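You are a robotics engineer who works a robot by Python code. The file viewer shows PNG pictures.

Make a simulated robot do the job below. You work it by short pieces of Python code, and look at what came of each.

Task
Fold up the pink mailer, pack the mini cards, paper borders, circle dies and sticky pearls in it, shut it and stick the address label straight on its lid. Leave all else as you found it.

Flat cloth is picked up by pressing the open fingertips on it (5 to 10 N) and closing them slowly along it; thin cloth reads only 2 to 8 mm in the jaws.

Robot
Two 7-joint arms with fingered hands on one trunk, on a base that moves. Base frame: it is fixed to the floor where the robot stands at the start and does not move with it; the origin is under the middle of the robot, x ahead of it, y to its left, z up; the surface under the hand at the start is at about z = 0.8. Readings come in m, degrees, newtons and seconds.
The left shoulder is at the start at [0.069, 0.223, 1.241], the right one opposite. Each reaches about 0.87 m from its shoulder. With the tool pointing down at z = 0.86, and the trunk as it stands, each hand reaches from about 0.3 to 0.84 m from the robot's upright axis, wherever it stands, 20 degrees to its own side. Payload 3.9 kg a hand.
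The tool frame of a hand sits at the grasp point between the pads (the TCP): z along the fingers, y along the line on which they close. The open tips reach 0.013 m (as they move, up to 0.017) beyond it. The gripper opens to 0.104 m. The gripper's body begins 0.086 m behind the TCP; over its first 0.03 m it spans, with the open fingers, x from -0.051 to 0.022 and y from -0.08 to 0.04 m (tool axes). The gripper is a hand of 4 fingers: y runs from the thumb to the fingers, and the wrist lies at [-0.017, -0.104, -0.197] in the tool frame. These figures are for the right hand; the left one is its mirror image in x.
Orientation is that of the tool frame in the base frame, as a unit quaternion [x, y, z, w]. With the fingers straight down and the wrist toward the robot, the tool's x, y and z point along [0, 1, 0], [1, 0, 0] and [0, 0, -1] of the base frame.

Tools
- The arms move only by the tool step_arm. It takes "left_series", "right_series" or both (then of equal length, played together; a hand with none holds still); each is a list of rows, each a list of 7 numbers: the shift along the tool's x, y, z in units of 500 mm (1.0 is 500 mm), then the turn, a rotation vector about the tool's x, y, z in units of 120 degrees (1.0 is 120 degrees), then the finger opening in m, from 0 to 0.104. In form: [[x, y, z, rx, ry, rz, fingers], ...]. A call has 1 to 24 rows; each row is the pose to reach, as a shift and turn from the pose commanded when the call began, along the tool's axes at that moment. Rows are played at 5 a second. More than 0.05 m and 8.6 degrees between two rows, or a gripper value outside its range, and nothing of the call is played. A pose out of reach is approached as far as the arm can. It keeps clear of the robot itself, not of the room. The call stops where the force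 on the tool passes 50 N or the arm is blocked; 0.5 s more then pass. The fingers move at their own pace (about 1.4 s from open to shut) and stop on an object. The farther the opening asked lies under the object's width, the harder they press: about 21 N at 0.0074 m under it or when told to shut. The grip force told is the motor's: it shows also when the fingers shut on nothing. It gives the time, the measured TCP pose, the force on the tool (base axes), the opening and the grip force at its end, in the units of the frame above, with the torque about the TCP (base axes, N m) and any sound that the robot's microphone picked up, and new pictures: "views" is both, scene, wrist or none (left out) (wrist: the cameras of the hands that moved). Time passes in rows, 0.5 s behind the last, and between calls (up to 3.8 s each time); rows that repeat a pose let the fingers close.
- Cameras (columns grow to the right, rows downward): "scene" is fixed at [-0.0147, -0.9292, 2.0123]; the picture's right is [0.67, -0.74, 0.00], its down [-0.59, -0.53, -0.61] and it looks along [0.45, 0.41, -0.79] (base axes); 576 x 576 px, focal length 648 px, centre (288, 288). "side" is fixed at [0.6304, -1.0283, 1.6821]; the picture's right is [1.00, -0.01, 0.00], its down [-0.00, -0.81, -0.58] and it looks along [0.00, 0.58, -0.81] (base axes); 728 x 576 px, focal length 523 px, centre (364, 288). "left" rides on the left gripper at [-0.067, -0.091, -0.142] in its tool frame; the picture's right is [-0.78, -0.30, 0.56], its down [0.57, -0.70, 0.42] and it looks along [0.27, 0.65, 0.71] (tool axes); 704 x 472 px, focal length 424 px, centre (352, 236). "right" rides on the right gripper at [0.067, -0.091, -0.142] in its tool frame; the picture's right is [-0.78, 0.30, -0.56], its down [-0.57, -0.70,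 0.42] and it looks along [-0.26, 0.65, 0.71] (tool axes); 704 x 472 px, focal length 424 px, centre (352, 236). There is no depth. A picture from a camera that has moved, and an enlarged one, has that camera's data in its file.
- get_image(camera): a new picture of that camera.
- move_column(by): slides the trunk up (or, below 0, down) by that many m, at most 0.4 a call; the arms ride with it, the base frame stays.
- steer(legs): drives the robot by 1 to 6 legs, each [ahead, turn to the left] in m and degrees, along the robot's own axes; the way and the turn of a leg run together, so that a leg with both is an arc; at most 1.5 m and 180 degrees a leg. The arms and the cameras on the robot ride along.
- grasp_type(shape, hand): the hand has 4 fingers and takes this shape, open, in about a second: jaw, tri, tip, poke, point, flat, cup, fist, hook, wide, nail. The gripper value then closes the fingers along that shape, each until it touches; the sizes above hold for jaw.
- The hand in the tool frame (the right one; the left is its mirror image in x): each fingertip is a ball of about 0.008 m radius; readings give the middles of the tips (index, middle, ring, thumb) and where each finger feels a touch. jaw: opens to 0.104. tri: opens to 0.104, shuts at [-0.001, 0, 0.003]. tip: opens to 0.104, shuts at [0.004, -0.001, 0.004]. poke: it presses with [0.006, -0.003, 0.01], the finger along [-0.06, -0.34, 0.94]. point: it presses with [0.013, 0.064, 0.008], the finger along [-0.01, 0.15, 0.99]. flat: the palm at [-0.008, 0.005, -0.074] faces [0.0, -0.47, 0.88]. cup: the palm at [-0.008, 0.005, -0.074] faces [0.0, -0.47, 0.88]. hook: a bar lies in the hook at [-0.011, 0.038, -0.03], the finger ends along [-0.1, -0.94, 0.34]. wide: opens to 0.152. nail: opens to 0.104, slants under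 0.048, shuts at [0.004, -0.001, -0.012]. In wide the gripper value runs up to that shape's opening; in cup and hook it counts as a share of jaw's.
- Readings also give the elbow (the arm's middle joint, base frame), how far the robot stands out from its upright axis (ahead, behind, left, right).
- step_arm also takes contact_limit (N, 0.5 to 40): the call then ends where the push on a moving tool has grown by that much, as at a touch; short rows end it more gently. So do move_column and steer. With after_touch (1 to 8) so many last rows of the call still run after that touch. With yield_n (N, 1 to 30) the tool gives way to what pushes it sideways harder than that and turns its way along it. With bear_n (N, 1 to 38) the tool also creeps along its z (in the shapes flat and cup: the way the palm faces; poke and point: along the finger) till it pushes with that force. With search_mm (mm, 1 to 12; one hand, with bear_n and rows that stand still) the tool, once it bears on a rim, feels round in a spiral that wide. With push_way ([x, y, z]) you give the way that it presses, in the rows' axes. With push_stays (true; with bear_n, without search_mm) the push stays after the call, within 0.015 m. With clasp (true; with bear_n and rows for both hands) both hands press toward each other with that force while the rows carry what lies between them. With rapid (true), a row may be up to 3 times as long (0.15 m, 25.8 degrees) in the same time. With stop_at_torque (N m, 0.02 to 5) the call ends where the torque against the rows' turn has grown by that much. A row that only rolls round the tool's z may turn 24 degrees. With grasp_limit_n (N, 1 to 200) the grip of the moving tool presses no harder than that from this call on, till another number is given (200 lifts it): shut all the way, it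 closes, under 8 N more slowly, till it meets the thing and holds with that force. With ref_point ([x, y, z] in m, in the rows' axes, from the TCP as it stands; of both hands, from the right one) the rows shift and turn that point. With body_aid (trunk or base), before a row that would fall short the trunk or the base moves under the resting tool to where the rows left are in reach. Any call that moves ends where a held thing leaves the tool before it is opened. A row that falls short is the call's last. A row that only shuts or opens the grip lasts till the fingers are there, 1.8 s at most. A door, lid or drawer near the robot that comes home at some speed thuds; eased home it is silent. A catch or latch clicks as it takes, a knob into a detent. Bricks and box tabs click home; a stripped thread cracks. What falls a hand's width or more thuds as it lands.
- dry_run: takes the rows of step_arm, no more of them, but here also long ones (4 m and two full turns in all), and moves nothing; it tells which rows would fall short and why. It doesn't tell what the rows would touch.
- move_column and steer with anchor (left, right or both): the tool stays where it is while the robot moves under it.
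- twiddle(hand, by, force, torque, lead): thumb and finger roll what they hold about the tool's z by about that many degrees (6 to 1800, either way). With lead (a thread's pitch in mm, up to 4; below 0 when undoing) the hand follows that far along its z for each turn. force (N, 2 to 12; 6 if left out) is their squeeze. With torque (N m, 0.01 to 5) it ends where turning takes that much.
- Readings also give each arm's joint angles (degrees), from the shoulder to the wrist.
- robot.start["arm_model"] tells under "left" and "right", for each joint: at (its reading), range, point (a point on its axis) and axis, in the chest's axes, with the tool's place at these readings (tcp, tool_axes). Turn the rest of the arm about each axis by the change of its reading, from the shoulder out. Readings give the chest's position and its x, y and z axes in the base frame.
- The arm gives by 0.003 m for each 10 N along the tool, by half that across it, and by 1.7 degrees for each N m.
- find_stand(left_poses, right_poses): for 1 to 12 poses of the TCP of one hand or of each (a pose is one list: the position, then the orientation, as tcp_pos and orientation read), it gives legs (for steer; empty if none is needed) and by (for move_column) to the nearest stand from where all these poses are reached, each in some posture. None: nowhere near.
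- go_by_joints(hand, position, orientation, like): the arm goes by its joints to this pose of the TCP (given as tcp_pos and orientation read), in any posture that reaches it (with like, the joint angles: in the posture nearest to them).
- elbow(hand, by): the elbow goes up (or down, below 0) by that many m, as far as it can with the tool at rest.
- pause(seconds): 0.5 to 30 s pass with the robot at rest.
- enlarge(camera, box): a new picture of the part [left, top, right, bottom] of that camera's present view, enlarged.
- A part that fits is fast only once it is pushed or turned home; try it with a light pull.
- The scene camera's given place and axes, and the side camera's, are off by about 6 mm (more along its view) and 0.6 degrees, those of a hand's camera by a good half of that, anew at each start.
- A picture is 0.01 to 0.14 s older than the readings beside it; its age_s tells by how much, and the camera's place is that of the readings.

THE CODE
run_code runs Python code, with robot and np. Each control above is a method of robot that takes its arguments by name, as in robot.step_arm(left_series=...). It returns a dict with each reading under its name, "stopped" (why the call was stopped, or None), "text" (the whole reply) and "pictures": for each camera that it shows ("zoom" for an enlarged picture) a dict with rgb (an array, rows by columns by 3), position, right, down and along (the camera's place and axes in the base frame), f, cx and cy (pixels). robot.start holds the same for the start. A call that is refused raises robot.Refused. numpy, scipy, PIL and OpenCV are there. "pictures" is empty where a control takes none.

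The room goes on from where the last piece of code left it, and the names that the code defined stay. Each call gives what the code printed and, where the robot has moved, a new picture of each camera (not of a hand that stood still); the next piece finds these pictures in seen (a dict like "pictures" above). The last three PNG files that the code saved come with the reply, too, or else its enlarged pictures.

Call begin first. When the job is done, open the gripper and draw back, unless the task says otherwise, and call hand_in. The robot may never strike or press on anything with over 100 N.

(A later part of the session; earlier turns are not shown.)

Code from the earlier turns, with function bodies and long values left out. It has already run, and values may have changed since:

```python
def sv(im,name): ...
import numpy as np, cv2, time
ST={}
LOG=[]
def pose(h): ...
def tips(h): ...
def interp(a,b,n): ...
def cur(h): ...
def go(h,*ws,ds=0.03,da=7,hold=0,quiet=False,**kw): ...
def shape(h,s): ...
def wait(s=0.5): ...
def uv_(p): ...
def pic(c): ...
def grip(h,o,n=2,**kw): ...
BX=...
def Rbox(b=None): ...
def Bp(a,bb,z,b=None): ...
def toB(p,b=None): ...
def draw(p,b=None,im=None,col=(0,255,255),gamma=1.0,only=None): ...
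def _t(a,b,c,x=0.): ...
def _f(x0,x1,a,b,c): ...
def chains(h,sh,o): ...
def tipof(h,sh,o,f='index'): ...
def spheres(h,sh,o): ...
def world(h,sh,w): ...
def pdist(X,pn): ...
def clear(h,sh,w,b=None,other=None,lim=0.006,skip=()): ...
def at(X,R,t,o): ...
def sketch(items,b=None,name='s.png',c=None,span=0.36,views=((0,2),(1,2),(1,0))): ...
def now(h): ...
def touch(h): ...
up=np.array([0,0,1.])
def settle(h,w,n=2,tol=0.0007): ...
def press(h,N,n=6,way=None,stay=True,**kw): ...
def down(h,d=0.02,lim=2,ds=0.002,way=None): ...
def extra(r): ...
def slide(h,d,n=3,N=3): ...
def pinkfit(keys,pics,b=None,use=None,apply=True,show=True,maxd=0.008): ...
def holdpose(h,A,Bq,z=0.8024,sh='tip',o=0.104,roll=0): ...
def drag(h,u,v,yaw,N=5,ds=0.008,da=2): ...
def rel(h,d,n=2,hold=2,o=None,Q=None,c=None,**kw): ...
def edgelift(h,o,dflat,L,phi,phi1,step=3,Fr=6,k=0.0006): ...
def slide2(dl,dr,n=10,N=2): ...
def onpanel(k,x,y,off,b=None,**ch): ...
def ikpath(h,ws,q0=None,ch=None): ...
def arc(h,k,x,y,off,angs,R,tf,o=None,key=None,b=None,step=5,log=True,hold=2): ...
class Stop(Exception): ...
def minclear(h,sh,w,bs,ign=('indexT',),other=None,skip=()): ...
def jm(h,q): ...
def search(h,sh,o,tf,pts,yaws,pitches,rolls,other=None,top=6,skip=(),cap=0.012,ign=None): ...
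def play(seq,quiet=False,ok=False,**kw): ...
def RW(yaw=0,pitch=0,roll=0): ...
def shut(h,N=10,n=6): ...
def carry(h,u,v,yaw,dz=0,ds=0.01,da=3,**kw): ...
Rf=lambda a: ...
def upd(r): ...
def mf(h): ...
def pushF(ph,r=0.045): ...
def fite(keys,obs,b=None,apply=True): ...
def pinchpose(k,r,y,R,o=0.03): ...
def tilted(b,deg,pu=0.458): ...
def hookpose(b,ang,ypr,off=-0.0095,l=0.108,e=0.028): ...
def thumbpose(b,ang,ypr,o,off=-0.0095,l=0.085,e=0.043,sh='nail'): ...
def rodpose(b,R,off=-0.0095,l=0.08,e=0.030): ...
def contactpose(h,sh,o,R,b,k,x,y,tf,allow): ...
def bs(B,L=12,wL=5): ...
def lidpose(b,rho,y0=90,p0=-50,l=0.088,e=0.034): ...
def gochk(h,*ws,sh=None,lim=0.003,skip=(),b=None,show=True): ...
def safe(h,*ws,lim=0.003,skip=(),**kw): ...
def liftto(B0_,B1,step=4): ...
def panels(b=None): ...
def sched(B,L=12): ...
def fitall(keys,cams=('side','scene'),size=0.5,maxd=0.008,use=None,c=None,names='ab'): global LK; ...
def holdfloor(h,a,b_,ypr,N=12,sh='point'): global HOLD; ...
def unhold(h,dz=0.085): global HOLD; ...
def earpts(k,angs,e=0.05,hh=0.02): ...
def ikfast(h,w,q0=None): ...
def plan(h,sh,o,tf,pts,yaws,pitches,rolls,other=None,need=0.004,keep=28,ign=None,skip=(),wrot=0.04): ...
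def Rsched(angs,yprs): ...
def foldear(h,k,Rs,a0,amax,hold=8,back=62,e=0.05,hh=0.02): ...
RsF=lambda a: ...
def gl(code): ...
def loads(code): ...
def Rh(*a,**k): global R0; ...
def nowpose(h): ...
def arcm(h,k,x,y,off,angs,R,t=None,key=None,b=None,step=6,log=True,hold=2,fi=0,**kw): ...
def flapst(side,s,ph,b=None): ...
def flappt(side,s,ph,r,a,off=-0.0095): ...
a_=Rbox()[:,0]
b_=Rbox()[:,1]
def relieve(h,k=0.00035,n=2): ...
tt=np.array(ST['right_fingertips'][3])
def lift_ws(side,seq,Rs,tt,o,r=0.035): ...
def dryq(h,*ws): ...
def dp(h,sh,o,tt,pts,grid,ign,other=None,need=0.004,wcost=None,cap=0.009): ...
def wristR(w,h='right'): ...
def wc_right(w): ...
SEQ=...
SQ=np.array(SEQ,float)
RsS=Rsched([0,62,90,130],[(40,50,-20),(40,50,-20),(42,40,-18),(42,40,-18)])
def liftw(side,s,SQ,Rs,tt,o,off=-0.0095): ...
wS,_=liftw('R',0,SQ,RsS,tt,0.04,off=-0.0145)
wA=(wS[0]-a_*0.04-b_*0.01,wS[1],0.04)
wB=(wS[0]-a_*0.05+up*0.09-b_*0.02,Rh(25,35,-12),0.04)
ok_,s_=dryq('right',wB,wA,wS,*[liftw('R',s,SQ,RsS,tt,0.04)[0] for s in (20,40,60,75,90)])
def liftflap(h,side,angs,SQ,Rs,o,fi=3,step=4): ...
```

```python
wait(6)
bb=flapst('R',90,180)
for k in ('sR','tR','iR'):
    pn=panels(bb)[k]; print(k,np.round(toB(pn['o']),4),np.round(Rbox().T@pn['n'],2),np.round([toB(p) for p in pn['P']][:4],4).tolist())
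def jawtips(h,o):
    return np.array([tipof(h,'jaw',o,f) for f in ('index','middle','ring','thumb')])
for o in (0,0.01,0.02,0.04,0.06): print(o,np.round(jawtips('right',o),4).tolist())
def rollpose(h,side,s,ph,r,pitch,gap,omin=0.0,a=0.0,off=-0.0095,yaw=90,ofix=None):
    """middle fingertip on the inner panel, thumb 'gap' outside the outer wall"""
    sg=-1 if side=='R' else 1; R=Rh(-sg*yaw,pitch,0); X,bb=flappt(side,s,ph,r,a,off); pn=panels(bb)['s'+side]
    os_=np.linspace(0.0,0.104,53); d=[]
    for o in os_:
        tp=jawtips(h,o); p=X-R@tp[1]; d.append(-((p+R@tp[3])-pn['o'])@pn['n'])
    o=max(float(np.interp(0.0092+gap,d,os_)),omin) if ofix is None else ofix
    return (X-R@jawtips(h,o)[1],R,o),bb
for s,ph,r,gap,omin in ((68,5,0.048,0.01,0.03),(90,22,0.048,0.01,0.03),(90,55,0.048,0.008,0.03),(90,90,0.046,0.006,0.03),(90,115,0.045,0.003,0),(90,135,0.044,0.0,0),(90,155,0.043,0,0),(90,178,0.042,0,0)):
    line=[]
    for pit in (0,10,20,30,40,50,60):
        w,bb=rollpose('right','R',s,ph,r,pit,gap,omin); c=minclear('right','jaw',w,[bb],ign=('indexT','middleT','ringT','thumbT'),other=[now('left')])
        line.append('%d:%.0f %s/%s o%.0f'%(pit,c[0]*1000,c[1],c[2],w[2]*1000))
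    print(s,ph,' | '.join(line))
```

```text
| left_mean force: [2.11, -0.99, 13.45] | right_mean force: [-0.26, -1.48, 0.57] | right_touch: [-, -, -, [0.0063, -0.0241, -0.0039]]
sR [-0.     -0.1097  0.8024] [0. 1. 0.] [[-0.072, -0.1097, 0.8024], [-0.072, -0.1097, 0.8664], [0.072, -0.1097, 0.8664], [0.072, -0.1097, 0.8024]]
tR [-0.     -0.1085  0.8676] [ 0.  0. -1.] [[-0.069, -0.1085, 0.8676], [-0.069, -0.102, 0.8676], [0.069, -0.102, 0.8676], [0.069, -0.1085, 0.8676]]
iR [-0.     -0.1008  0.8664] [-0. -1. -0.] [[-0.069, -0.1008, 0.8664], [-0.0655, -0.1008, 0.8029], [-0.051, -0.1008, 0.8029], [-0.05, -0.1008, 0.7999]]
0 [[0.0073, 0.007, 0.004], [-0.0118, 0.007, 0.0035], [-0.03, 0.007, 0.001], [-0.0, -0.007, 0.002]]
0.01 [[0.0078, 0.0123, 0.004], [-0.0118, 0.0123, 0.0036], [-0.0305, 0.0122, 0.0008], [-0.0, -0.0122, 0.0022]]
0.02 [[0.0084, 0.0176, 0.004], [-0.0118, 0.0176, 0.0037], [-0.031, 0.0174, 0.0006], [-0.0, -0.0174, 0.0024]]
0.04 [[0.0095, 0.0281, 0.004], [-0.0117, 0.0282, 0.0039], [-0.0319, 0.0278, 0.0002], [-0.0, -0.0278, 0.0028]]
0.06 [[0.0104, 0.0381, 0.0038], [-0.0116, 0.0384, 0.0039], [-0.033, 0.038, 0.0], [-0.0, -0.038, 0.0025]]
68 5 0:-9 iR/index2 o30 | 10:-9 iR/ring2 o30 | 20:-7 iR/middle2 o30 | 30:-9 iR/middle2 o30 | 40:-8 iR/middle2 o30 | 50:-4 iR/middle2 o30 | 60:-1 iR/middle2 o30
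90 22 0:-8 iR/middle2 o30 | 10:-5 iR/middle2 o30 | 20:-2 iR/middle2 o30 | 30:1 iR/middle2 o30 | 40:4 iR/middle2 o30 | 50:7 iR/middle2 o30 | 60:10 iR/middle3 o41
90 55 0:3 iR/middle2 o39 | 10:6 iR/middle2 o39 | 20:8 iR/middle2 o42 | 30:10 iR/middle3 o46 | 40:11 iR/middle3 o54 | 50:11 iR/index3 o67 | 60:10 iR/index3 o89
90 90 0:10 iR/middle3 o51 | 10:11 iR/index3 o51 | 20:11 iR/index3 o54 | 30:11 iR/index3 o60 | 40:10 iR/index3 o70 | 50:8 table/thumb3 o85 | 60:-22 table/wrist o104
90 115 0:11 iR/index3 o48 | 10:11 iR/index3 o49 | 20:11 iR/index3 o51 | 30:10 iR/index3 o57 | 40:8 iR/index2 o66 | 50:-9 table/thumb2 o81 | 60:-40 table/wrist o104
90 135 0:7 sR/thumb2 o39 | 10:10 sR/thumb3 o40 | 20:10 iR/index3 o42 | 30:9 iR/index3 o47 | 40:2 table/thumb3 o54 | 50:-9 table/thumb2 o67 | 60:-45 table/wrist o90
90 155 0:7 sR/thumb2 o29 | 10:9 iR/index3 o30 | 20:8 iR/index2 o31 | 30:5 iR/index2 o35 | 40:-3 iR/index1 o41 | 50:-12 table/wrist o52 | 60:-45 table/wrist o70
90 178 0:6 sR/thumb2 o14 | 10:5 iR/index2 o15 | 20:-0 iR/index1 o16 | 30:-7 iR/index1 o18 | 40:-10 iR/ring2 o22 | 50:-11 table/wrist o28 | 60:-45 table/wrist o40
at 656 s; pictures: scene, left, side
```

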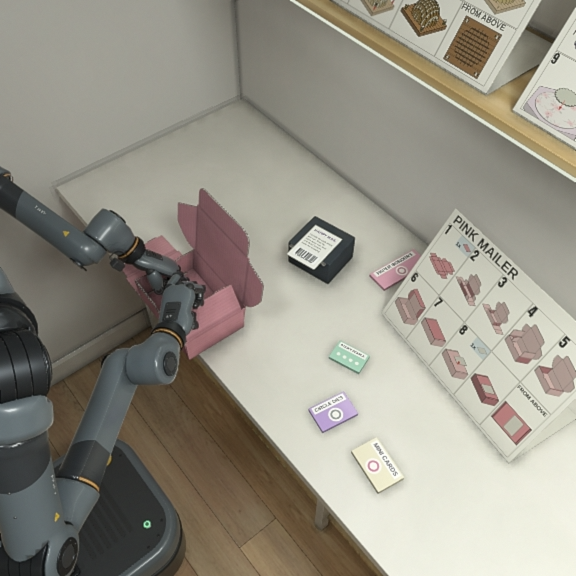

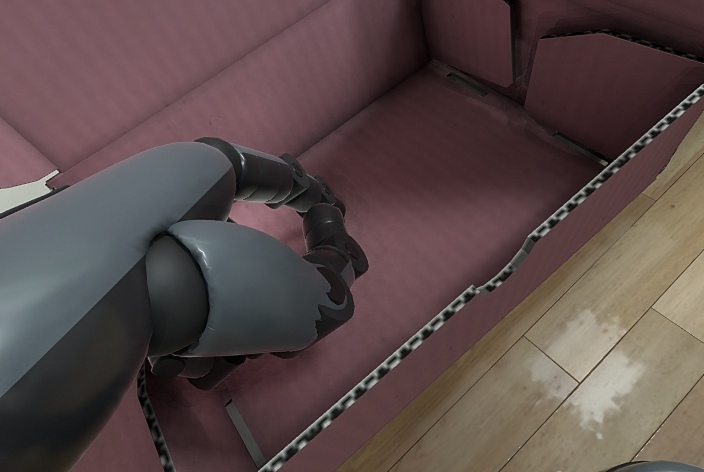

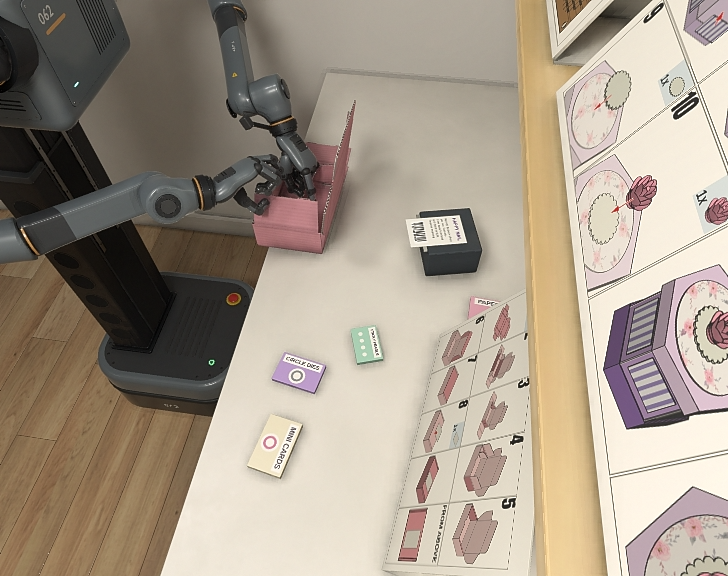

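```python
tt=np.array(ST['right_fingertips'][3])
pts=[flappt('R',90,ph,0.048,a) for ph,a in ((22,-0.04),(45,-0.036),(70,-0.032),(95,-0.03),(110,-0.03))]
grid=[(y,p,r) for y in range(10,101,15) for p in range(0,71,10) for r in range(-30,31,10)]
G=dp('right','nail',0.04,tt,pts,grid,('thumbT',),other=[now('left')],wcost=wc_right,cap=0.012)
if G:
    for g,(X,bb) in zip(G,pts): print(np.round(wristR(at(X,Rh(*g),tt,0.04)),3))
for X,bb in pts: print(minclear('right','nail',at(X,Rh(42,40,-18),tt,0.04),[bb],ign=('thumbT',),other=[now('left')]))
```

```text
((40, 20, 0), 8.5, ('iR', 'middle2'))
((40, 10, 0), 9.8, ('iR', 'thumb3'))
((40, 0, 0), 9.2, ('iR', 'thumb2'))
((25, 0, 0), 4.6, ('iR', 'thumb2'))
((10, 0, 0), 4.1, ('iR', 'thumb2'))
[ 0.368 -0.305  1.069]
[ 0.395 -0.269  1.082]
[ 0.424 -0.234  1.082]
[ 0.412 -0.211  1.061]
[ 0.402 -0.192  1.048]
(0.00943345799811717, 'iR', 'thumb2')
(0.0033297097376622283, 'iR', 'thumb2')
(-0.003996196210030072, 'iR', 'thumb2')
(-0.009695553676835932, 'iR', 'thumb2')
(-0.008378305630192472, 'iR', 'thumb2')
at 656 s; pictures: none, as the robot has not moved
```

```python
RsP=Rsched([22,45,75,100],[(42,40,-18),(42,18,-6),(42,2,0),(35,0,0)])
def phw(side,ph,Rs,tt,o,r=0.048,a=None):
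    a=np.interp(ph,[22,70,100],[-0.04,-0.032,-0.03]) if a is None else a
    X,bb=flappt(side,90,ph,r,a); return at(X,Rs(ph),tt,o),bb
for ph in (30,45,60,75,85): w,bb=phw('R',ph,RsP,tt,0.04); print(ph,minclear('right','nail',w,[bb],ign=('thumbT',),other=[now('left')]))
ok_,s_=dryq('right',*[phw('R',ph,RsP,tt,0.04)[0] for ph in (35,50,65,80)]); print(s_)
def rollthumb(h,side,angs,Rs,o,fi=3):
    oh='left' if h=='right' else 'right'
    for a0,a1 in zip(angs[:-1],angs[1:]):
        tt=np.array(ST[h+'_fingertips'][fi]); n=max(1,int(np.ceil(abs(a1-a0)/4)))
        ws=[phw(side,ph,Rs,tt,o) for ph in np.linspace(a0,a1,n+1)[1:]]
        go(h,*[w for w,b in ws],hold=2,quiet=True); bb=ws[-1][1]
        pn=panels(bb)['i'+side]; F=np.array(ST[h+'_mean force']); q=tips(h)[fi]-pn['o']
        print('ph %.0f Fn %.2f Fr %.2f Fa %.2f r %.4f off %.4f'%(a1,F@pn['n'],F@pn['d'],F@pn['w'],q@pn['d'],q@pn['n']),'other',mf(oh),[i for i,t_ in enumerate(ST.get(h+'_touch') or []) if t_],np.round(ST[h+'_joint angles']))
    BX.update(bb)
if ok_:
    rollthumb('right','R',[22,40,60,80],RsP,0.04)
    fitall([],cams=('side','scene','left'),size=0.35,c=Bp(0,-0.08,0.86),names='abc')
```

```text
30 (0.008618569844365207, 'iR', 'thumb2')
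45 (0.008378618456750283, 'iR', 'thumb2')
60 (0.007996654335751184, 'iR', 'thumb2')
75 (0.007810270113731555, 'iR', 'thumb2')
85 (0.005917483972725393, 'iR', 'thumb2')
dry right every row is in reach
ph 40 Fn -2.12 Fr 0.11 Fa -0.66 r 0.0475 off -0.0124 other [ 2.14 -0.68 13.3 ] [3] [-12.  29. -41. 129.  -1. -41.   7.]
ph 60 Fn -1.76 Fr -0.79 Fa -0.17 r 0.0493 off -0.0061 other [ 2.25 -0.99 13.08] [3] [ -3.  23. -42. 124.   5. -60.   9.]
ph 80 Fn -1.91 Fr -0.62 Fa 0.30 r 0.0467 off -0.0093 other [ 2.46 -0.84 13.23] [3] [  2.  21. -42. 120.  10. -68.  11.]
at 661 s; pictures: scene, right, left, side, a.png, b.png, c.png
```

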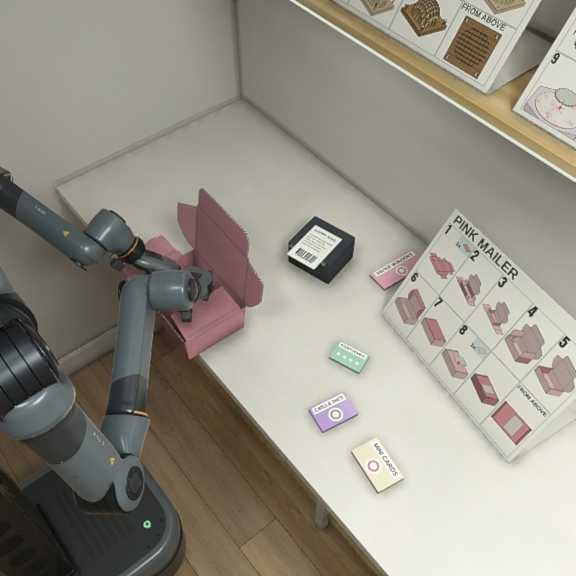

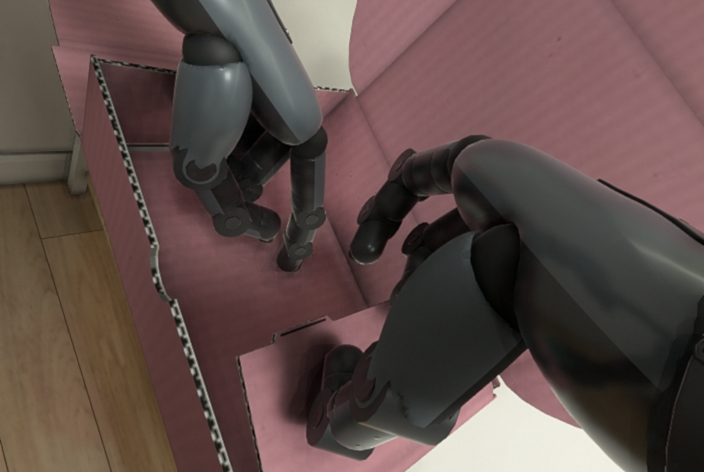

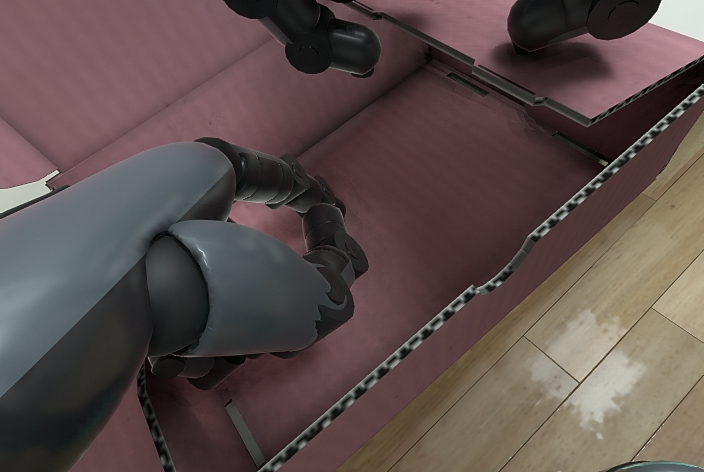

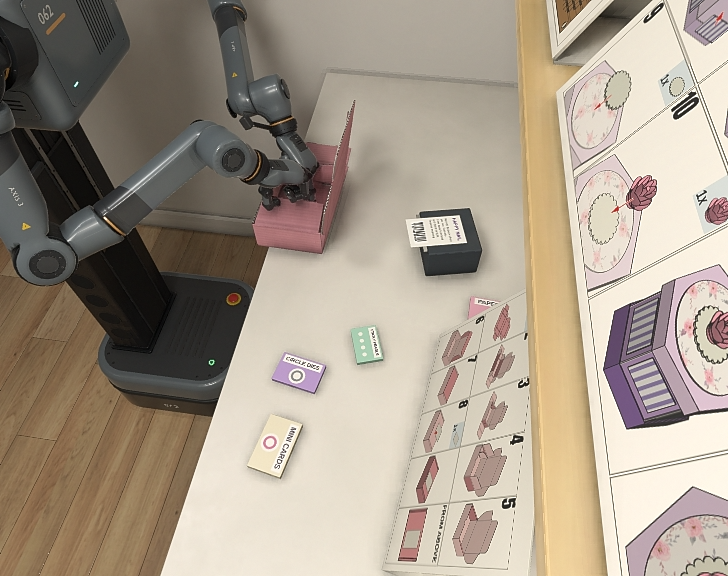

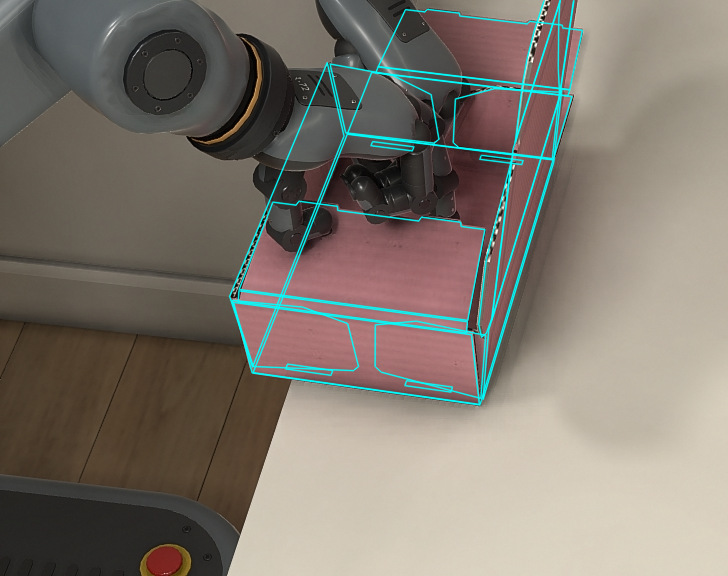

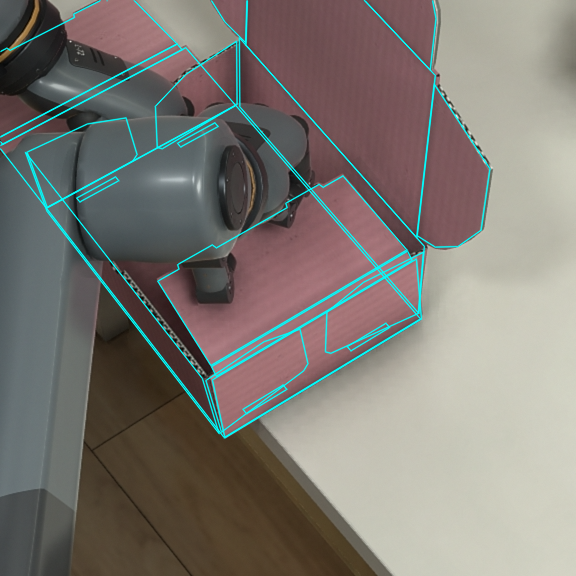

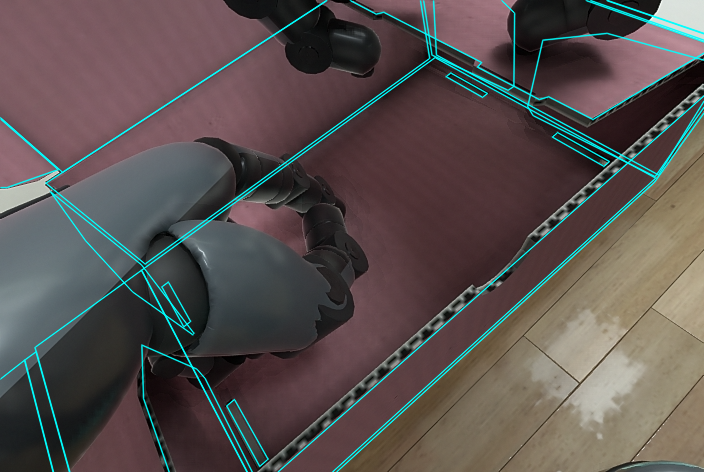

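```python
rollthumb('right','R',[80,95],RsP,0.04); wait(8)
rollthumb('right','R',[95,70,50,35,22],RsP,0.04)
fitall([],cams=('side','scene','right'),size=0.35,c=Bp(0,-0.08,0.86),names='abc')
```

```text
ph 95 Fn -1.72 Fr -0.36 Fa -0.28 r 0.0474 off -0.0110 other [ 2.39 -0.73 13.2 ] [3] [  1.  18. -44. 117.   4. -68.  16.]
   | left_mean force: [1.9, -1.13, 13.3] | right_mean force: [-0.03, 0.14, 1.32] | right_touch: [-, -, -, [0.0047, -0.0244, -0.0043]]
ph 70 Fn -0.43 Fr 0.35 Fa -0.11 r 0.0484 off -0.0097 other [ 1.52 -0.98 13.38] [3] [  1.  22. -42. 122.  10. -66.  10.]
ph 50 Fn -0.58 Fr 0.07 Fa -0.13 r 0.0467 off -0.0096 other [ 2.18 -0.94 13.52] [3] [ -8.  26. -42. 127.   3. -52.   8.]
ph 35 Fn -0.17 Fr 0.20 Fa 0.01 r 0.0459 off -0.0084 other [ 1.76 -0.27 13.56] [] [-16.  29. -40. 128.  -4. -33.   4.]
ph 22 Fn -0.10 Fr -0.02 Fa 0.09 r 0.0496 off -0.0097 other [ 1.06 -0.39 13.63] [] [-24.  30. -38. 127. -10. -13.  -0.]
at 678 s; pictures: scene, right, side, a.png, b.png, c.png
```

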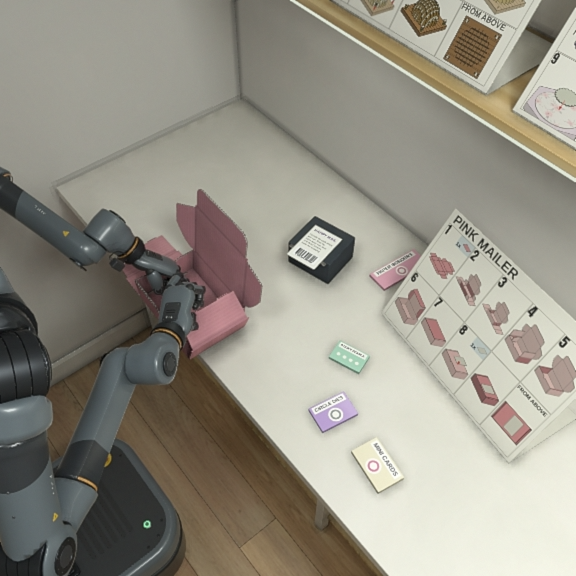

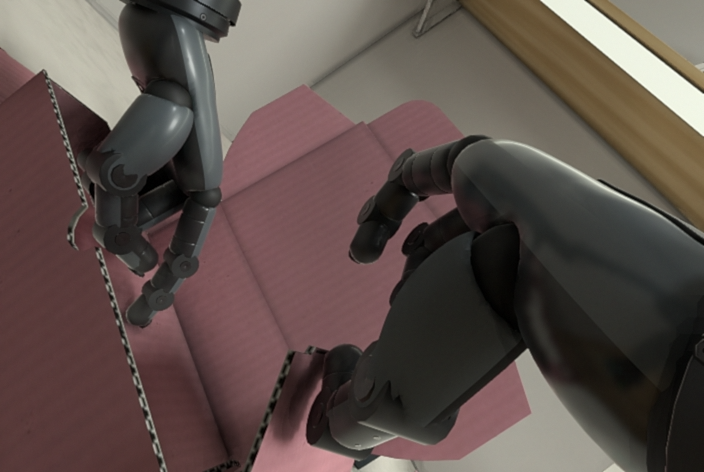

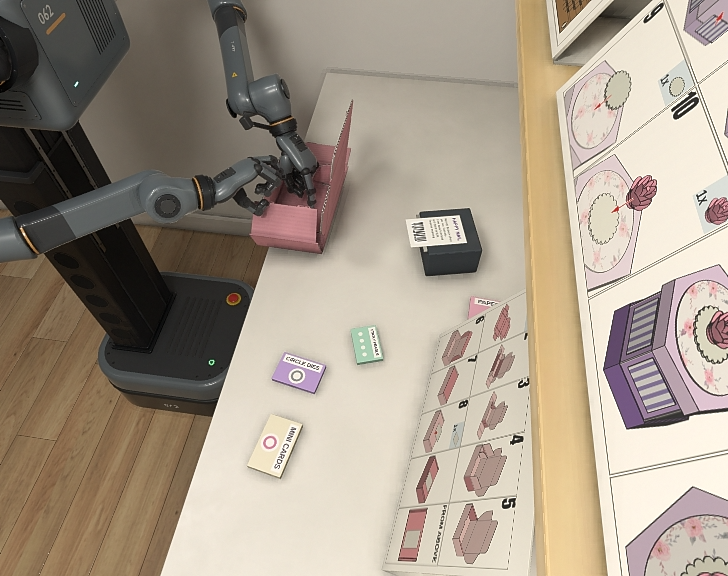

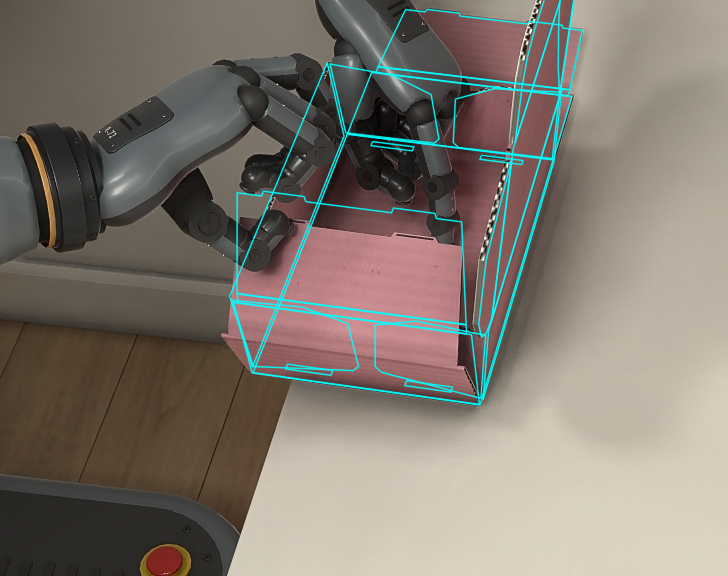

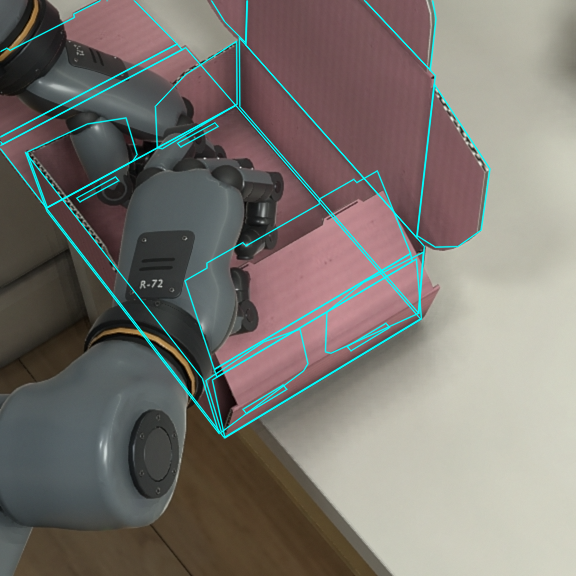

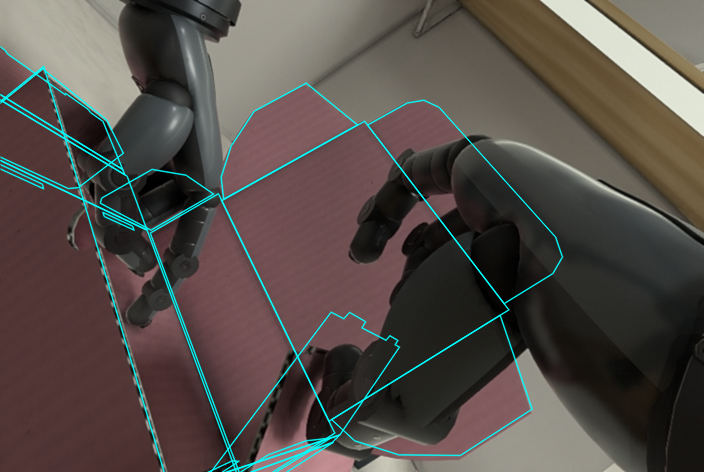

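```python
BX.update(sR=68,tR=32,iR=32)
fite(['sR','tR','iR'],[(LK['side'],'iR',10,(461,246)),(LK['side'],'sR',1,(222,336)),(LK['side'],'sR',2,(466,367)),(LK['scene'],'iR',10,(388,194)),(LK['scene'],'sR',2,(439,286)),(LK['scene'],'sR',1,(231,408))])
p,R=pose('right'); safe('right',(p+up*0.035-b_*0.02,R),(p+up*0.06-b_*0.06,Rh(65,32,-5)),lim=0.002,hold=1)
shape('right','jaw'); grip('right',0.04,5)
fitall(['sR','tR','iR','L'],cams=('side','scene','left'),size=0.35,c=Bp(0,-0.08,0.86),names='abc',maxd=0.004)
print(ST['right_joint angles'])
```

```text
{'sR': 70.2525, 'tR': 16.2171, 'iR': 40.1674} res mm [-0.8  0.9  1.  -1.1 -1.5  0.2 -0.5 -0.9 -1.   0.2  1.2  0.6]
path clearance right 5.1 ('iR', 'thumbT')
{'sR': 68.3098, 'tR': 48.4356, 'iR': 14.1737, 'L': -0.3216} n 197 med 0.7
[12.3, 87.1, -53.0, 135.4, 32.7, 5.1, 17.8]
at 684 s; pictures: scene, right, left, side, a.png, b.png, c.png
```

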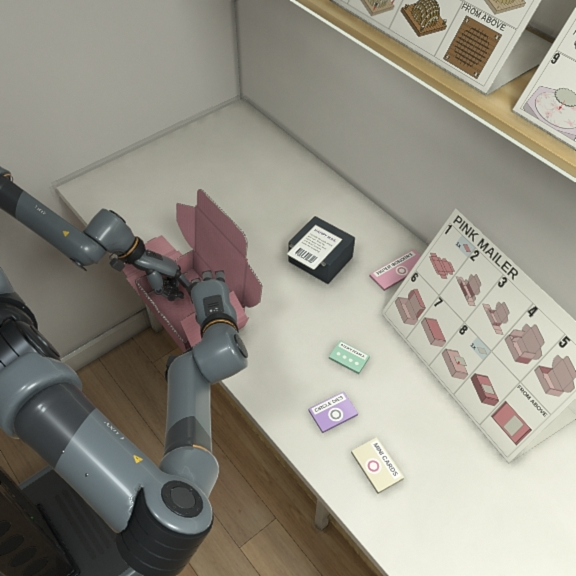

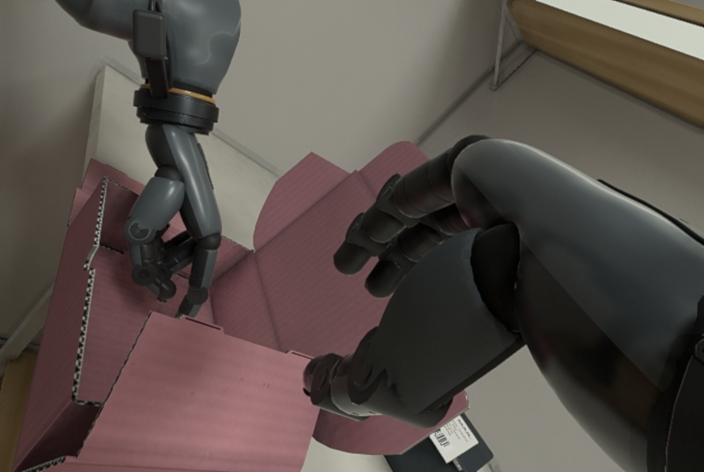

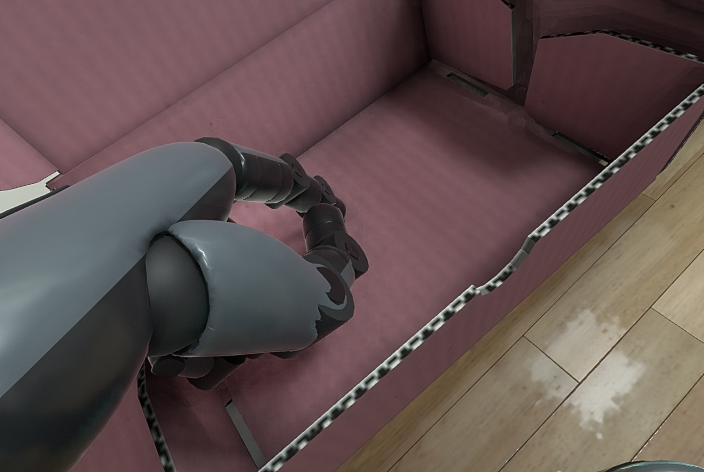

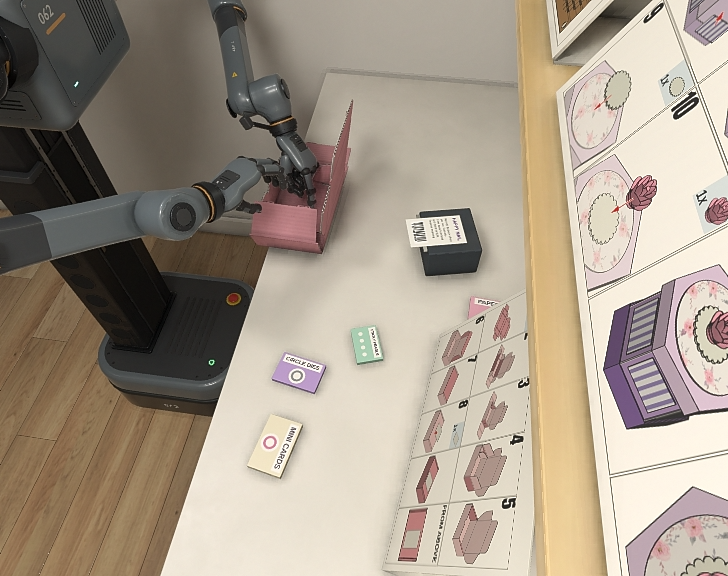

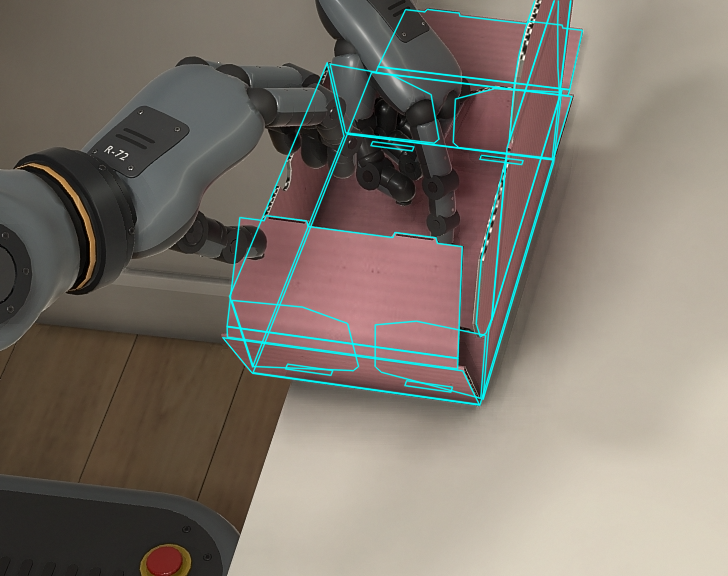

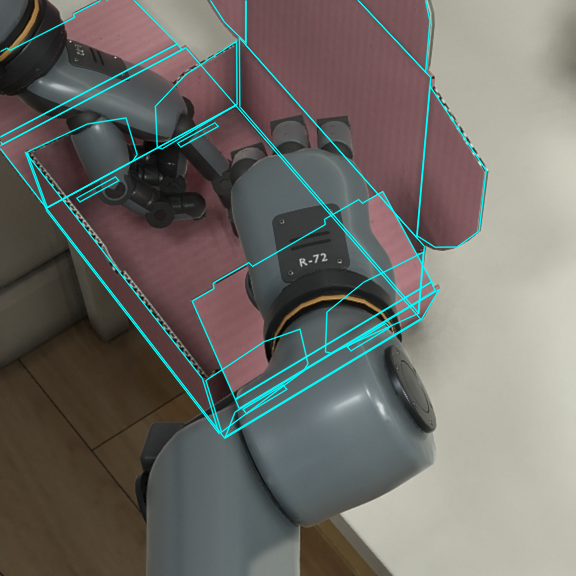

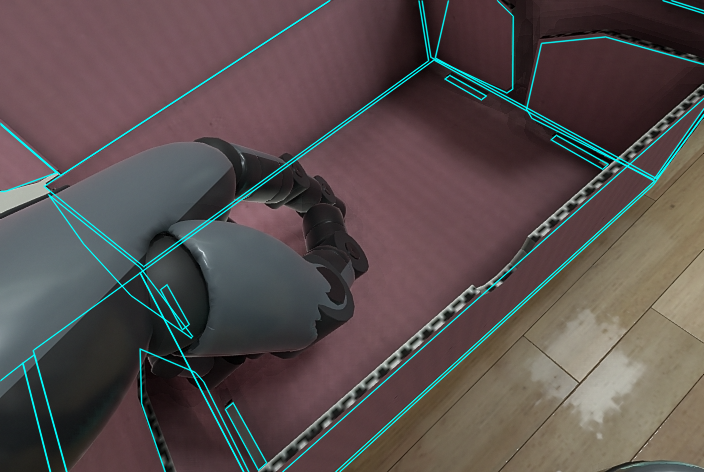

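```python
BX.update(sR=69,tR=35,iR=25)
RQ=[(69,60,0.047,30,0.008),(80,68,0.047,28,0.008),(90,80,0.047,25,0.006),(90,100,0.046,22,0.004),(90,115,0.045,19,0.002),(90,127,0.045,17,0.001),(90,138,0.044,14,0.001),(90,148,0.044,12,0.001),(90,157,0.043,10,0.001),(90,165,0.043,8,0.001),(90,172,0.042,7,0.001)]
WS=[]
for s,ph,r,pit,gap in RQ:
    w,bb=rollpose('right','R',s,ph,r,pit,gap,ofix=0.054 if ph<=115 else None); WS.append((w,bb)); c=minclear('right','jaw',w,[bb],ign=('indexT','middleT','ringT','thumbT'),other=[now('left')])
    th=toB(w[0]+w[1]@jawtips('right',w[2])[3]); ch=minclear('right','jaw',w,[],ign=(),other=[now('left')])
    print(s,ph,'o %.4f'%w[2],round(c[0]*1000,1),c[1:],np.round(th,4),round(ch[0]*1000),ch[1:])
w0,_=rollpose('right','R',69,60,0.047,30,0.008,off=-0.018,ofix=0.054); w00=(w0[0]+up*0.03-b_*0.02,w0[1],0.054)
gochk('right',w00,w0,lim=-1)
print(dryq('right',w00,w0,*[w for w,b in WS]))
```

```text
69 60 o 0.0540 7.5 ('iR', 'middle2') [-0.0116 -0.1708  0.8776] 70 ('table', 'thumbT')
80 68 o 0.0540 10.2 ('iR', 'middle3') [-0.0116 -0.1455  0.8733] 65 ('table', 'thumbT')
90 80 o 0.0540 11.2 ('iR', 'index3') [-0.0116 -0.1242  0.8613] 53 ('table', 'thumbT')
90 100 o 0.0540 11.1 ('iR', 'index3') [-0.0116 -0.1221  0.8478] 40 ('table', 'thumbT')
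90 115 o 0.0540 10.7 ('iR', 'index3') [-0.0116 -0.1247  0.8387] 31 ('table', 'thumbT')
90 127 o 0.0457 10.6 ('iR', 'index3') [-0.0117 -0.1199  0.8336] 26 ('table', 'thumbT')
90 138 o 0.0403 10.2 ('iR', 'index3') [-0.0117 -0.1199  0.8306] 23 ('table', 'thumbT')
90 148 o 0.0352 9.7 ('iR', 'index3') [-0.0117 -0.1199  0.8271] 19 ('table', 'thumbT')
90 157 o 0.0294 9.3 ('iR', 'index3') [-0.0117 -0.1199  0.8257] 18 ('table', 'thumbT')
90 165 o 0.0243 8.2 ('iR', 'index2') [-0.0118 -0.1199  0.8242] 16 ('table', 'thumbT')
90 172 o 0.0195 6.8 ('iR', 'index2') [-0.0118 -0.1199  0.8239] 16 ('table', 'thumbT')
path clearance right 9.3 ('iR', 'middleT')
(True, 'dry right every row is in reach')
at 684 s; pictures: scene, side
```

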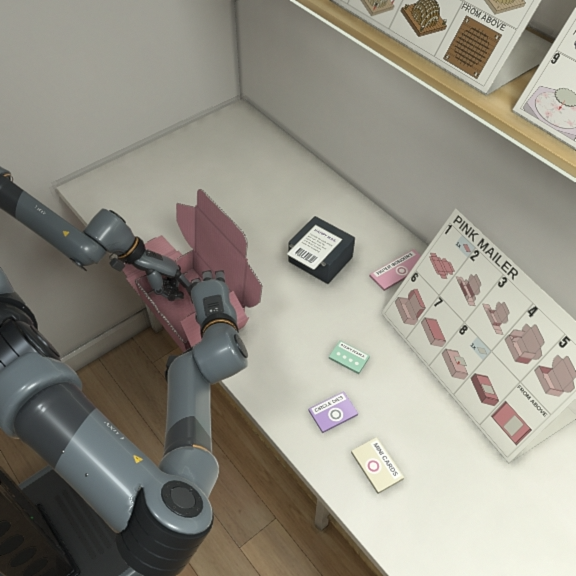

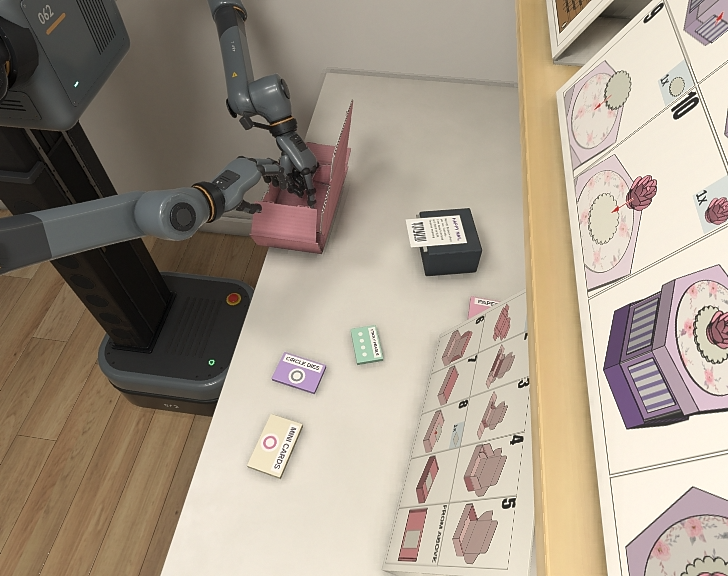

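```python
def rollstep(h,side,w,bb,n=2,**kw):
    oh='left' if h=='right' else 'right'
    prev=cur(h); s=[(x[0],x[1],w[2]) for x in interp(prev,w,n)]
    r=play({h:s+[s[-1]]*2},quiet=True,**kw); BX.update({k+side:bb[k+side] for k in 'sti'})
    pn=panels(bb)['i'+side]; F=np.array(ST[h+'_mean force']); q=tips(h)[1]-pn['o']
    print('s%.0f ph%.0f F'%(bb['s'+side],bb['t'+side]+bb['i'+side]),np.round(Rbox().T@F,1),'r %.4f off %.4f'%(q@pn['d'],q@pn['n']),'thumb',toB(tips(h)[3]),'op %.4f gf %.1f'%(ST[h+'_opening'],ST[h+'_grip_force']),'other',mf(oh),[i for i,t_ in enumerate(ST.get(h+'_touch') or []) if t_],[l for l in r['text'].split('\n') if 'sound' in l or 'click' in l or 'hear' in l])
    return r
safe('right',w00,w0,hold=1)
for w,bb in WS[:5]: rollstep('right','R',w,bb,n=4)
fitall([],cams=('side','scene','left'),size=0.3,c=Bp(0,-0.08,0.85),names='abc')
```

```text
path clearance right 9.3 ('iR', 'middleT')
s69 ph60 F [ 0.2 -0.1  0.1] r 0.0465 off -0.0093 thumb [-0.0103 -0.1717  0.8761] op 0.0531 gf 0.0 other [ 1.4  -0.13 13.76] [] []
s80 ph68 F [-0.1 -0.1  0.4] r 0.0479 off -0.0109 thumb [-0.0126 -0.1461  0.8738] op 0.0531 gf 0.0 other [ 1.21 -0.1  14.01] [] []
s90 ph80 F [-0.2 -0.7  0.5] r 0.0478 off -0.0110 thumb [-0.0116 -0.1244  0.8621] op 0.0531 gf 0.0 other [ 0.93 -0.1  14.  ] [1] []
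s90 ph100 F [0.6 0.4 1.8] r 0.0447 off -0.0091 thumb [-0.012  -0.1241  0.8465] op 0.0540 gf 0.0 other [ 1.03 -0.11 14.24] [1] []
s90 ph115 F [ 0.1 -0.1  2. ] r 0.0448 off -0.0098 thumb [-0.0101 -0.125   0.8408] op 0.0526 gf 0.0 other [ 1.06 -0.26 14.07] [1] []
at 694 s; pictures: scene, right, side, a.png, b.png, c.png
```

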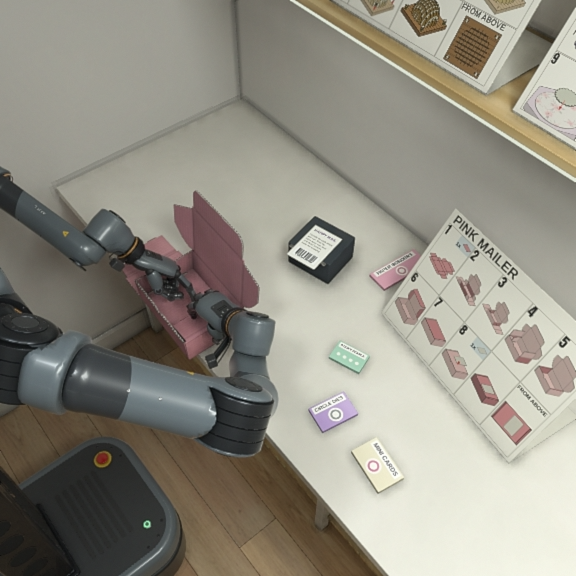

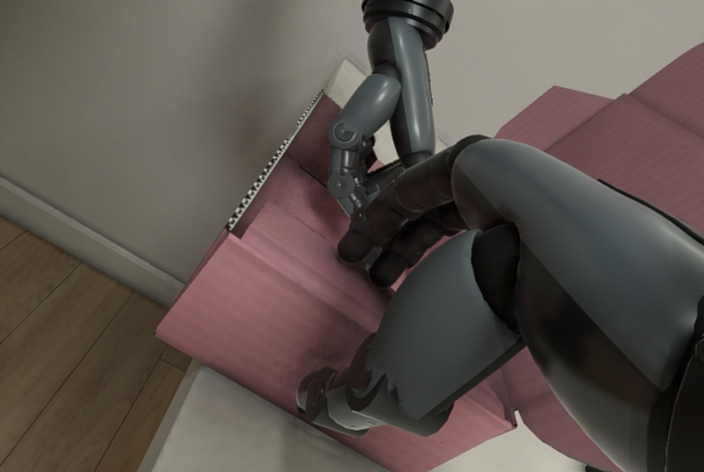

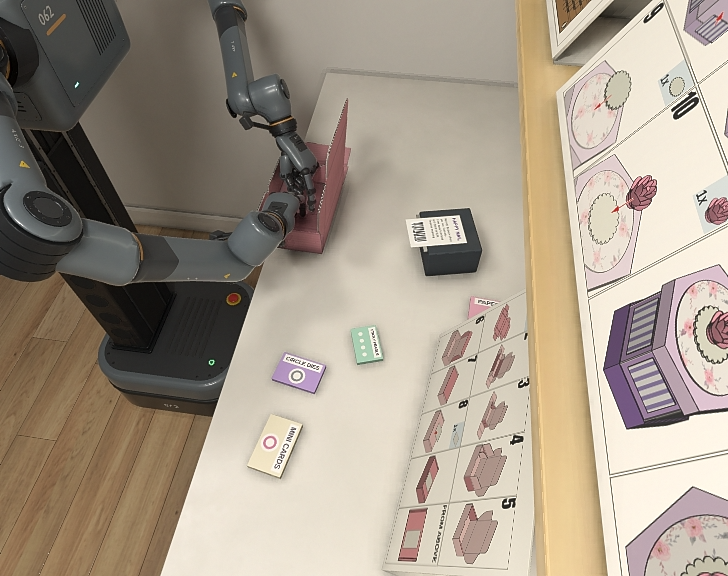

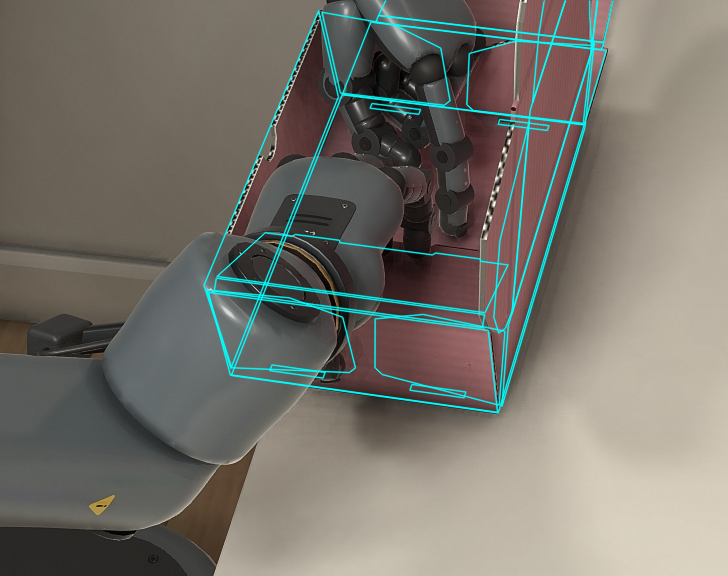

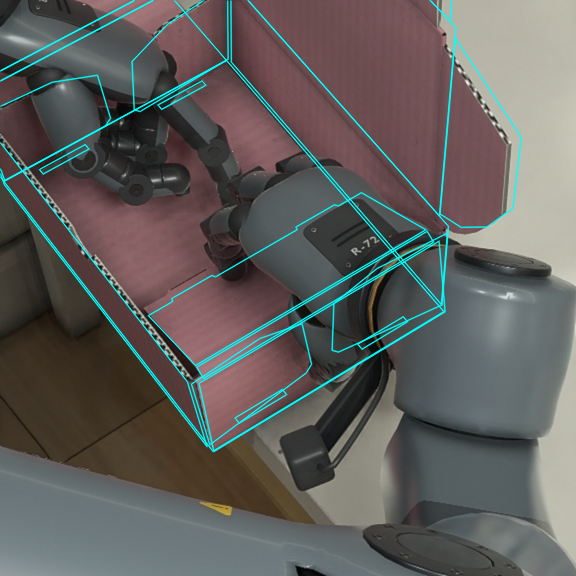

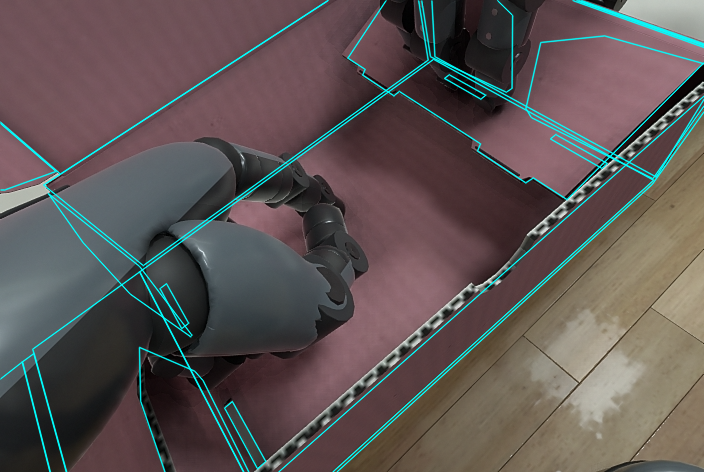

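```python
BX['B']=87
for w,bb in WS[5:]: r=rollstep('right','R',w,bb,n=3,ok=True); 
fitall([],cams=('side','scene','left'),size=0.3,c=Bp(0,-0.08,0.85),names='abc')
print(LOG[-1][:1500])
```

```text
s90 ph127 F [0.9 1.2 2.3] r 0.0445 off -0.0079 thumb [-0.0121 -0.1217  0.8319] op 0.0457 gf 0.0 other [ 0.95 -0.5  14.09] [0, 1] []
s90 ph138 F [-1.4 -0.5  2.1] r 0.0445 off -0.0073 thumb [-0.0111 -0.1196  0.8301] op 0.0355 gf 1.2 other [ 1.75 -0.31 13.54] [0, 1, 3] []
s90 ph148 F [0.1 0.8 2.4] r 0.0446 off -0.0120 thumb [-0.01   -0.1205  0.8272] op 0.0350 gf 0.1 other [ 1.32 -0.26 13.99] [0, 1, 2] []
s90 ph157 F [ 1.4 -1.3  1. ] r 0.0447 off -0.0074 thumb [-0.0126 -0.1172  0.824 ] op 0.0269 gf 2.8 other [ 1.68 -0.52 13.59] [0, 1, 3] []
s90 ph165 F [-0.6  0.7  0.7] r 0.0427 off -0.0102 thumb [-0.0117 -0.12    0.8232] op 0.0256 gf 3.7 other [ 1.12 -0.64 13.44] [0, 1, 3] []
s90 ph172 F [-0.8  3.   3. ] r 0.0406 off -0.0135 thumb [-0.0119 -0.1178  0.8263] op 0.0202 gf 4.5 other [ 1.53 -0.99 13.63] [0, 1, 2, 3] []
clock: 703.0
left_tcp_pos: [0.4558, -0.1345, 0.8133]
left_orientation: [0.841, 0.507, -0.185, 0.041]
left_contact_force: [1.3, -1.4, 15.1]
left_mean force: [1.32, -1.25, 13.63]
left_wrist_torque: [-0.6, -0.78, -0.02]
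left_opening: 0.0959
left_grip_force: 0.1
left_shape: point
left_fingertips: [[-0.0136, 0.0633, -0.0004], [0.0111, -0.0074, -0.0568], [0.0303, -0.0098, -0.0603], [-0.0182, 0.03, -0.0263]]
left_touch: [[-0.0089, 0.0694, 0.0049], -, -, -]
left_joint angles: [26.2, 58.5, -73.1, 117.1, 23.8, -36.6, 68.5]
left_elbow: [0.2839, 0.2689, 1.1273]
right_tcp_pos: [0.4544, -0.2813, 0.8302]
right_orientation: [0.092, 0.994, 0.064, 0.006]
right_contact_force: [-0.7, 2.6, 2.4]
right_mean force: [-0.19, 3.12, 2.97]
right_wrist_torque: [0.05, -0.04, 0.05]
right_opening: 0.0202
right_grip_force: 4.5
right_shape: jaw
right_fingertips: [[0.0076, 0.0193, 0.0032], [-0.0114, 0.0194, 0.004], [-0.0308, 0.019, 0.0009], [-0.0004, -0.0166, 0.0018]]
right_touch: [[0.0078, 0.0128, 0.0047], [-0.0113, 0.0127, 0.0048], [-0.0305, 0.0135, 0.0009], [-0.0003, -0.0096, 0.0028]]
right_joint angles: [67.9, 59.5, -115.2, 98.2, -10.3, 18.1, 64.0]
right_elbow: [0.2657, -0.595, 1.2431]
right joints allow a turn about the tool's z of: [180.0, -280.0]
trunk travel left (down, up): [-0.726, 0.214]
robot x, y, heading: [0.0255, -0.138, -8.1]
stands out: [0.499, 0.243, 0.512, 0.496]
chest position: [0.0274, -0.1401, 1.2727]
chest axes: [[0.9897, -0.1435, 0.0013], [0.1435, 0.9897, -0.0003], [-0.0013, 0.0005, 1.0]
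at 703 s; pictures: scene, right, side, a.png, b.png, c.png
```

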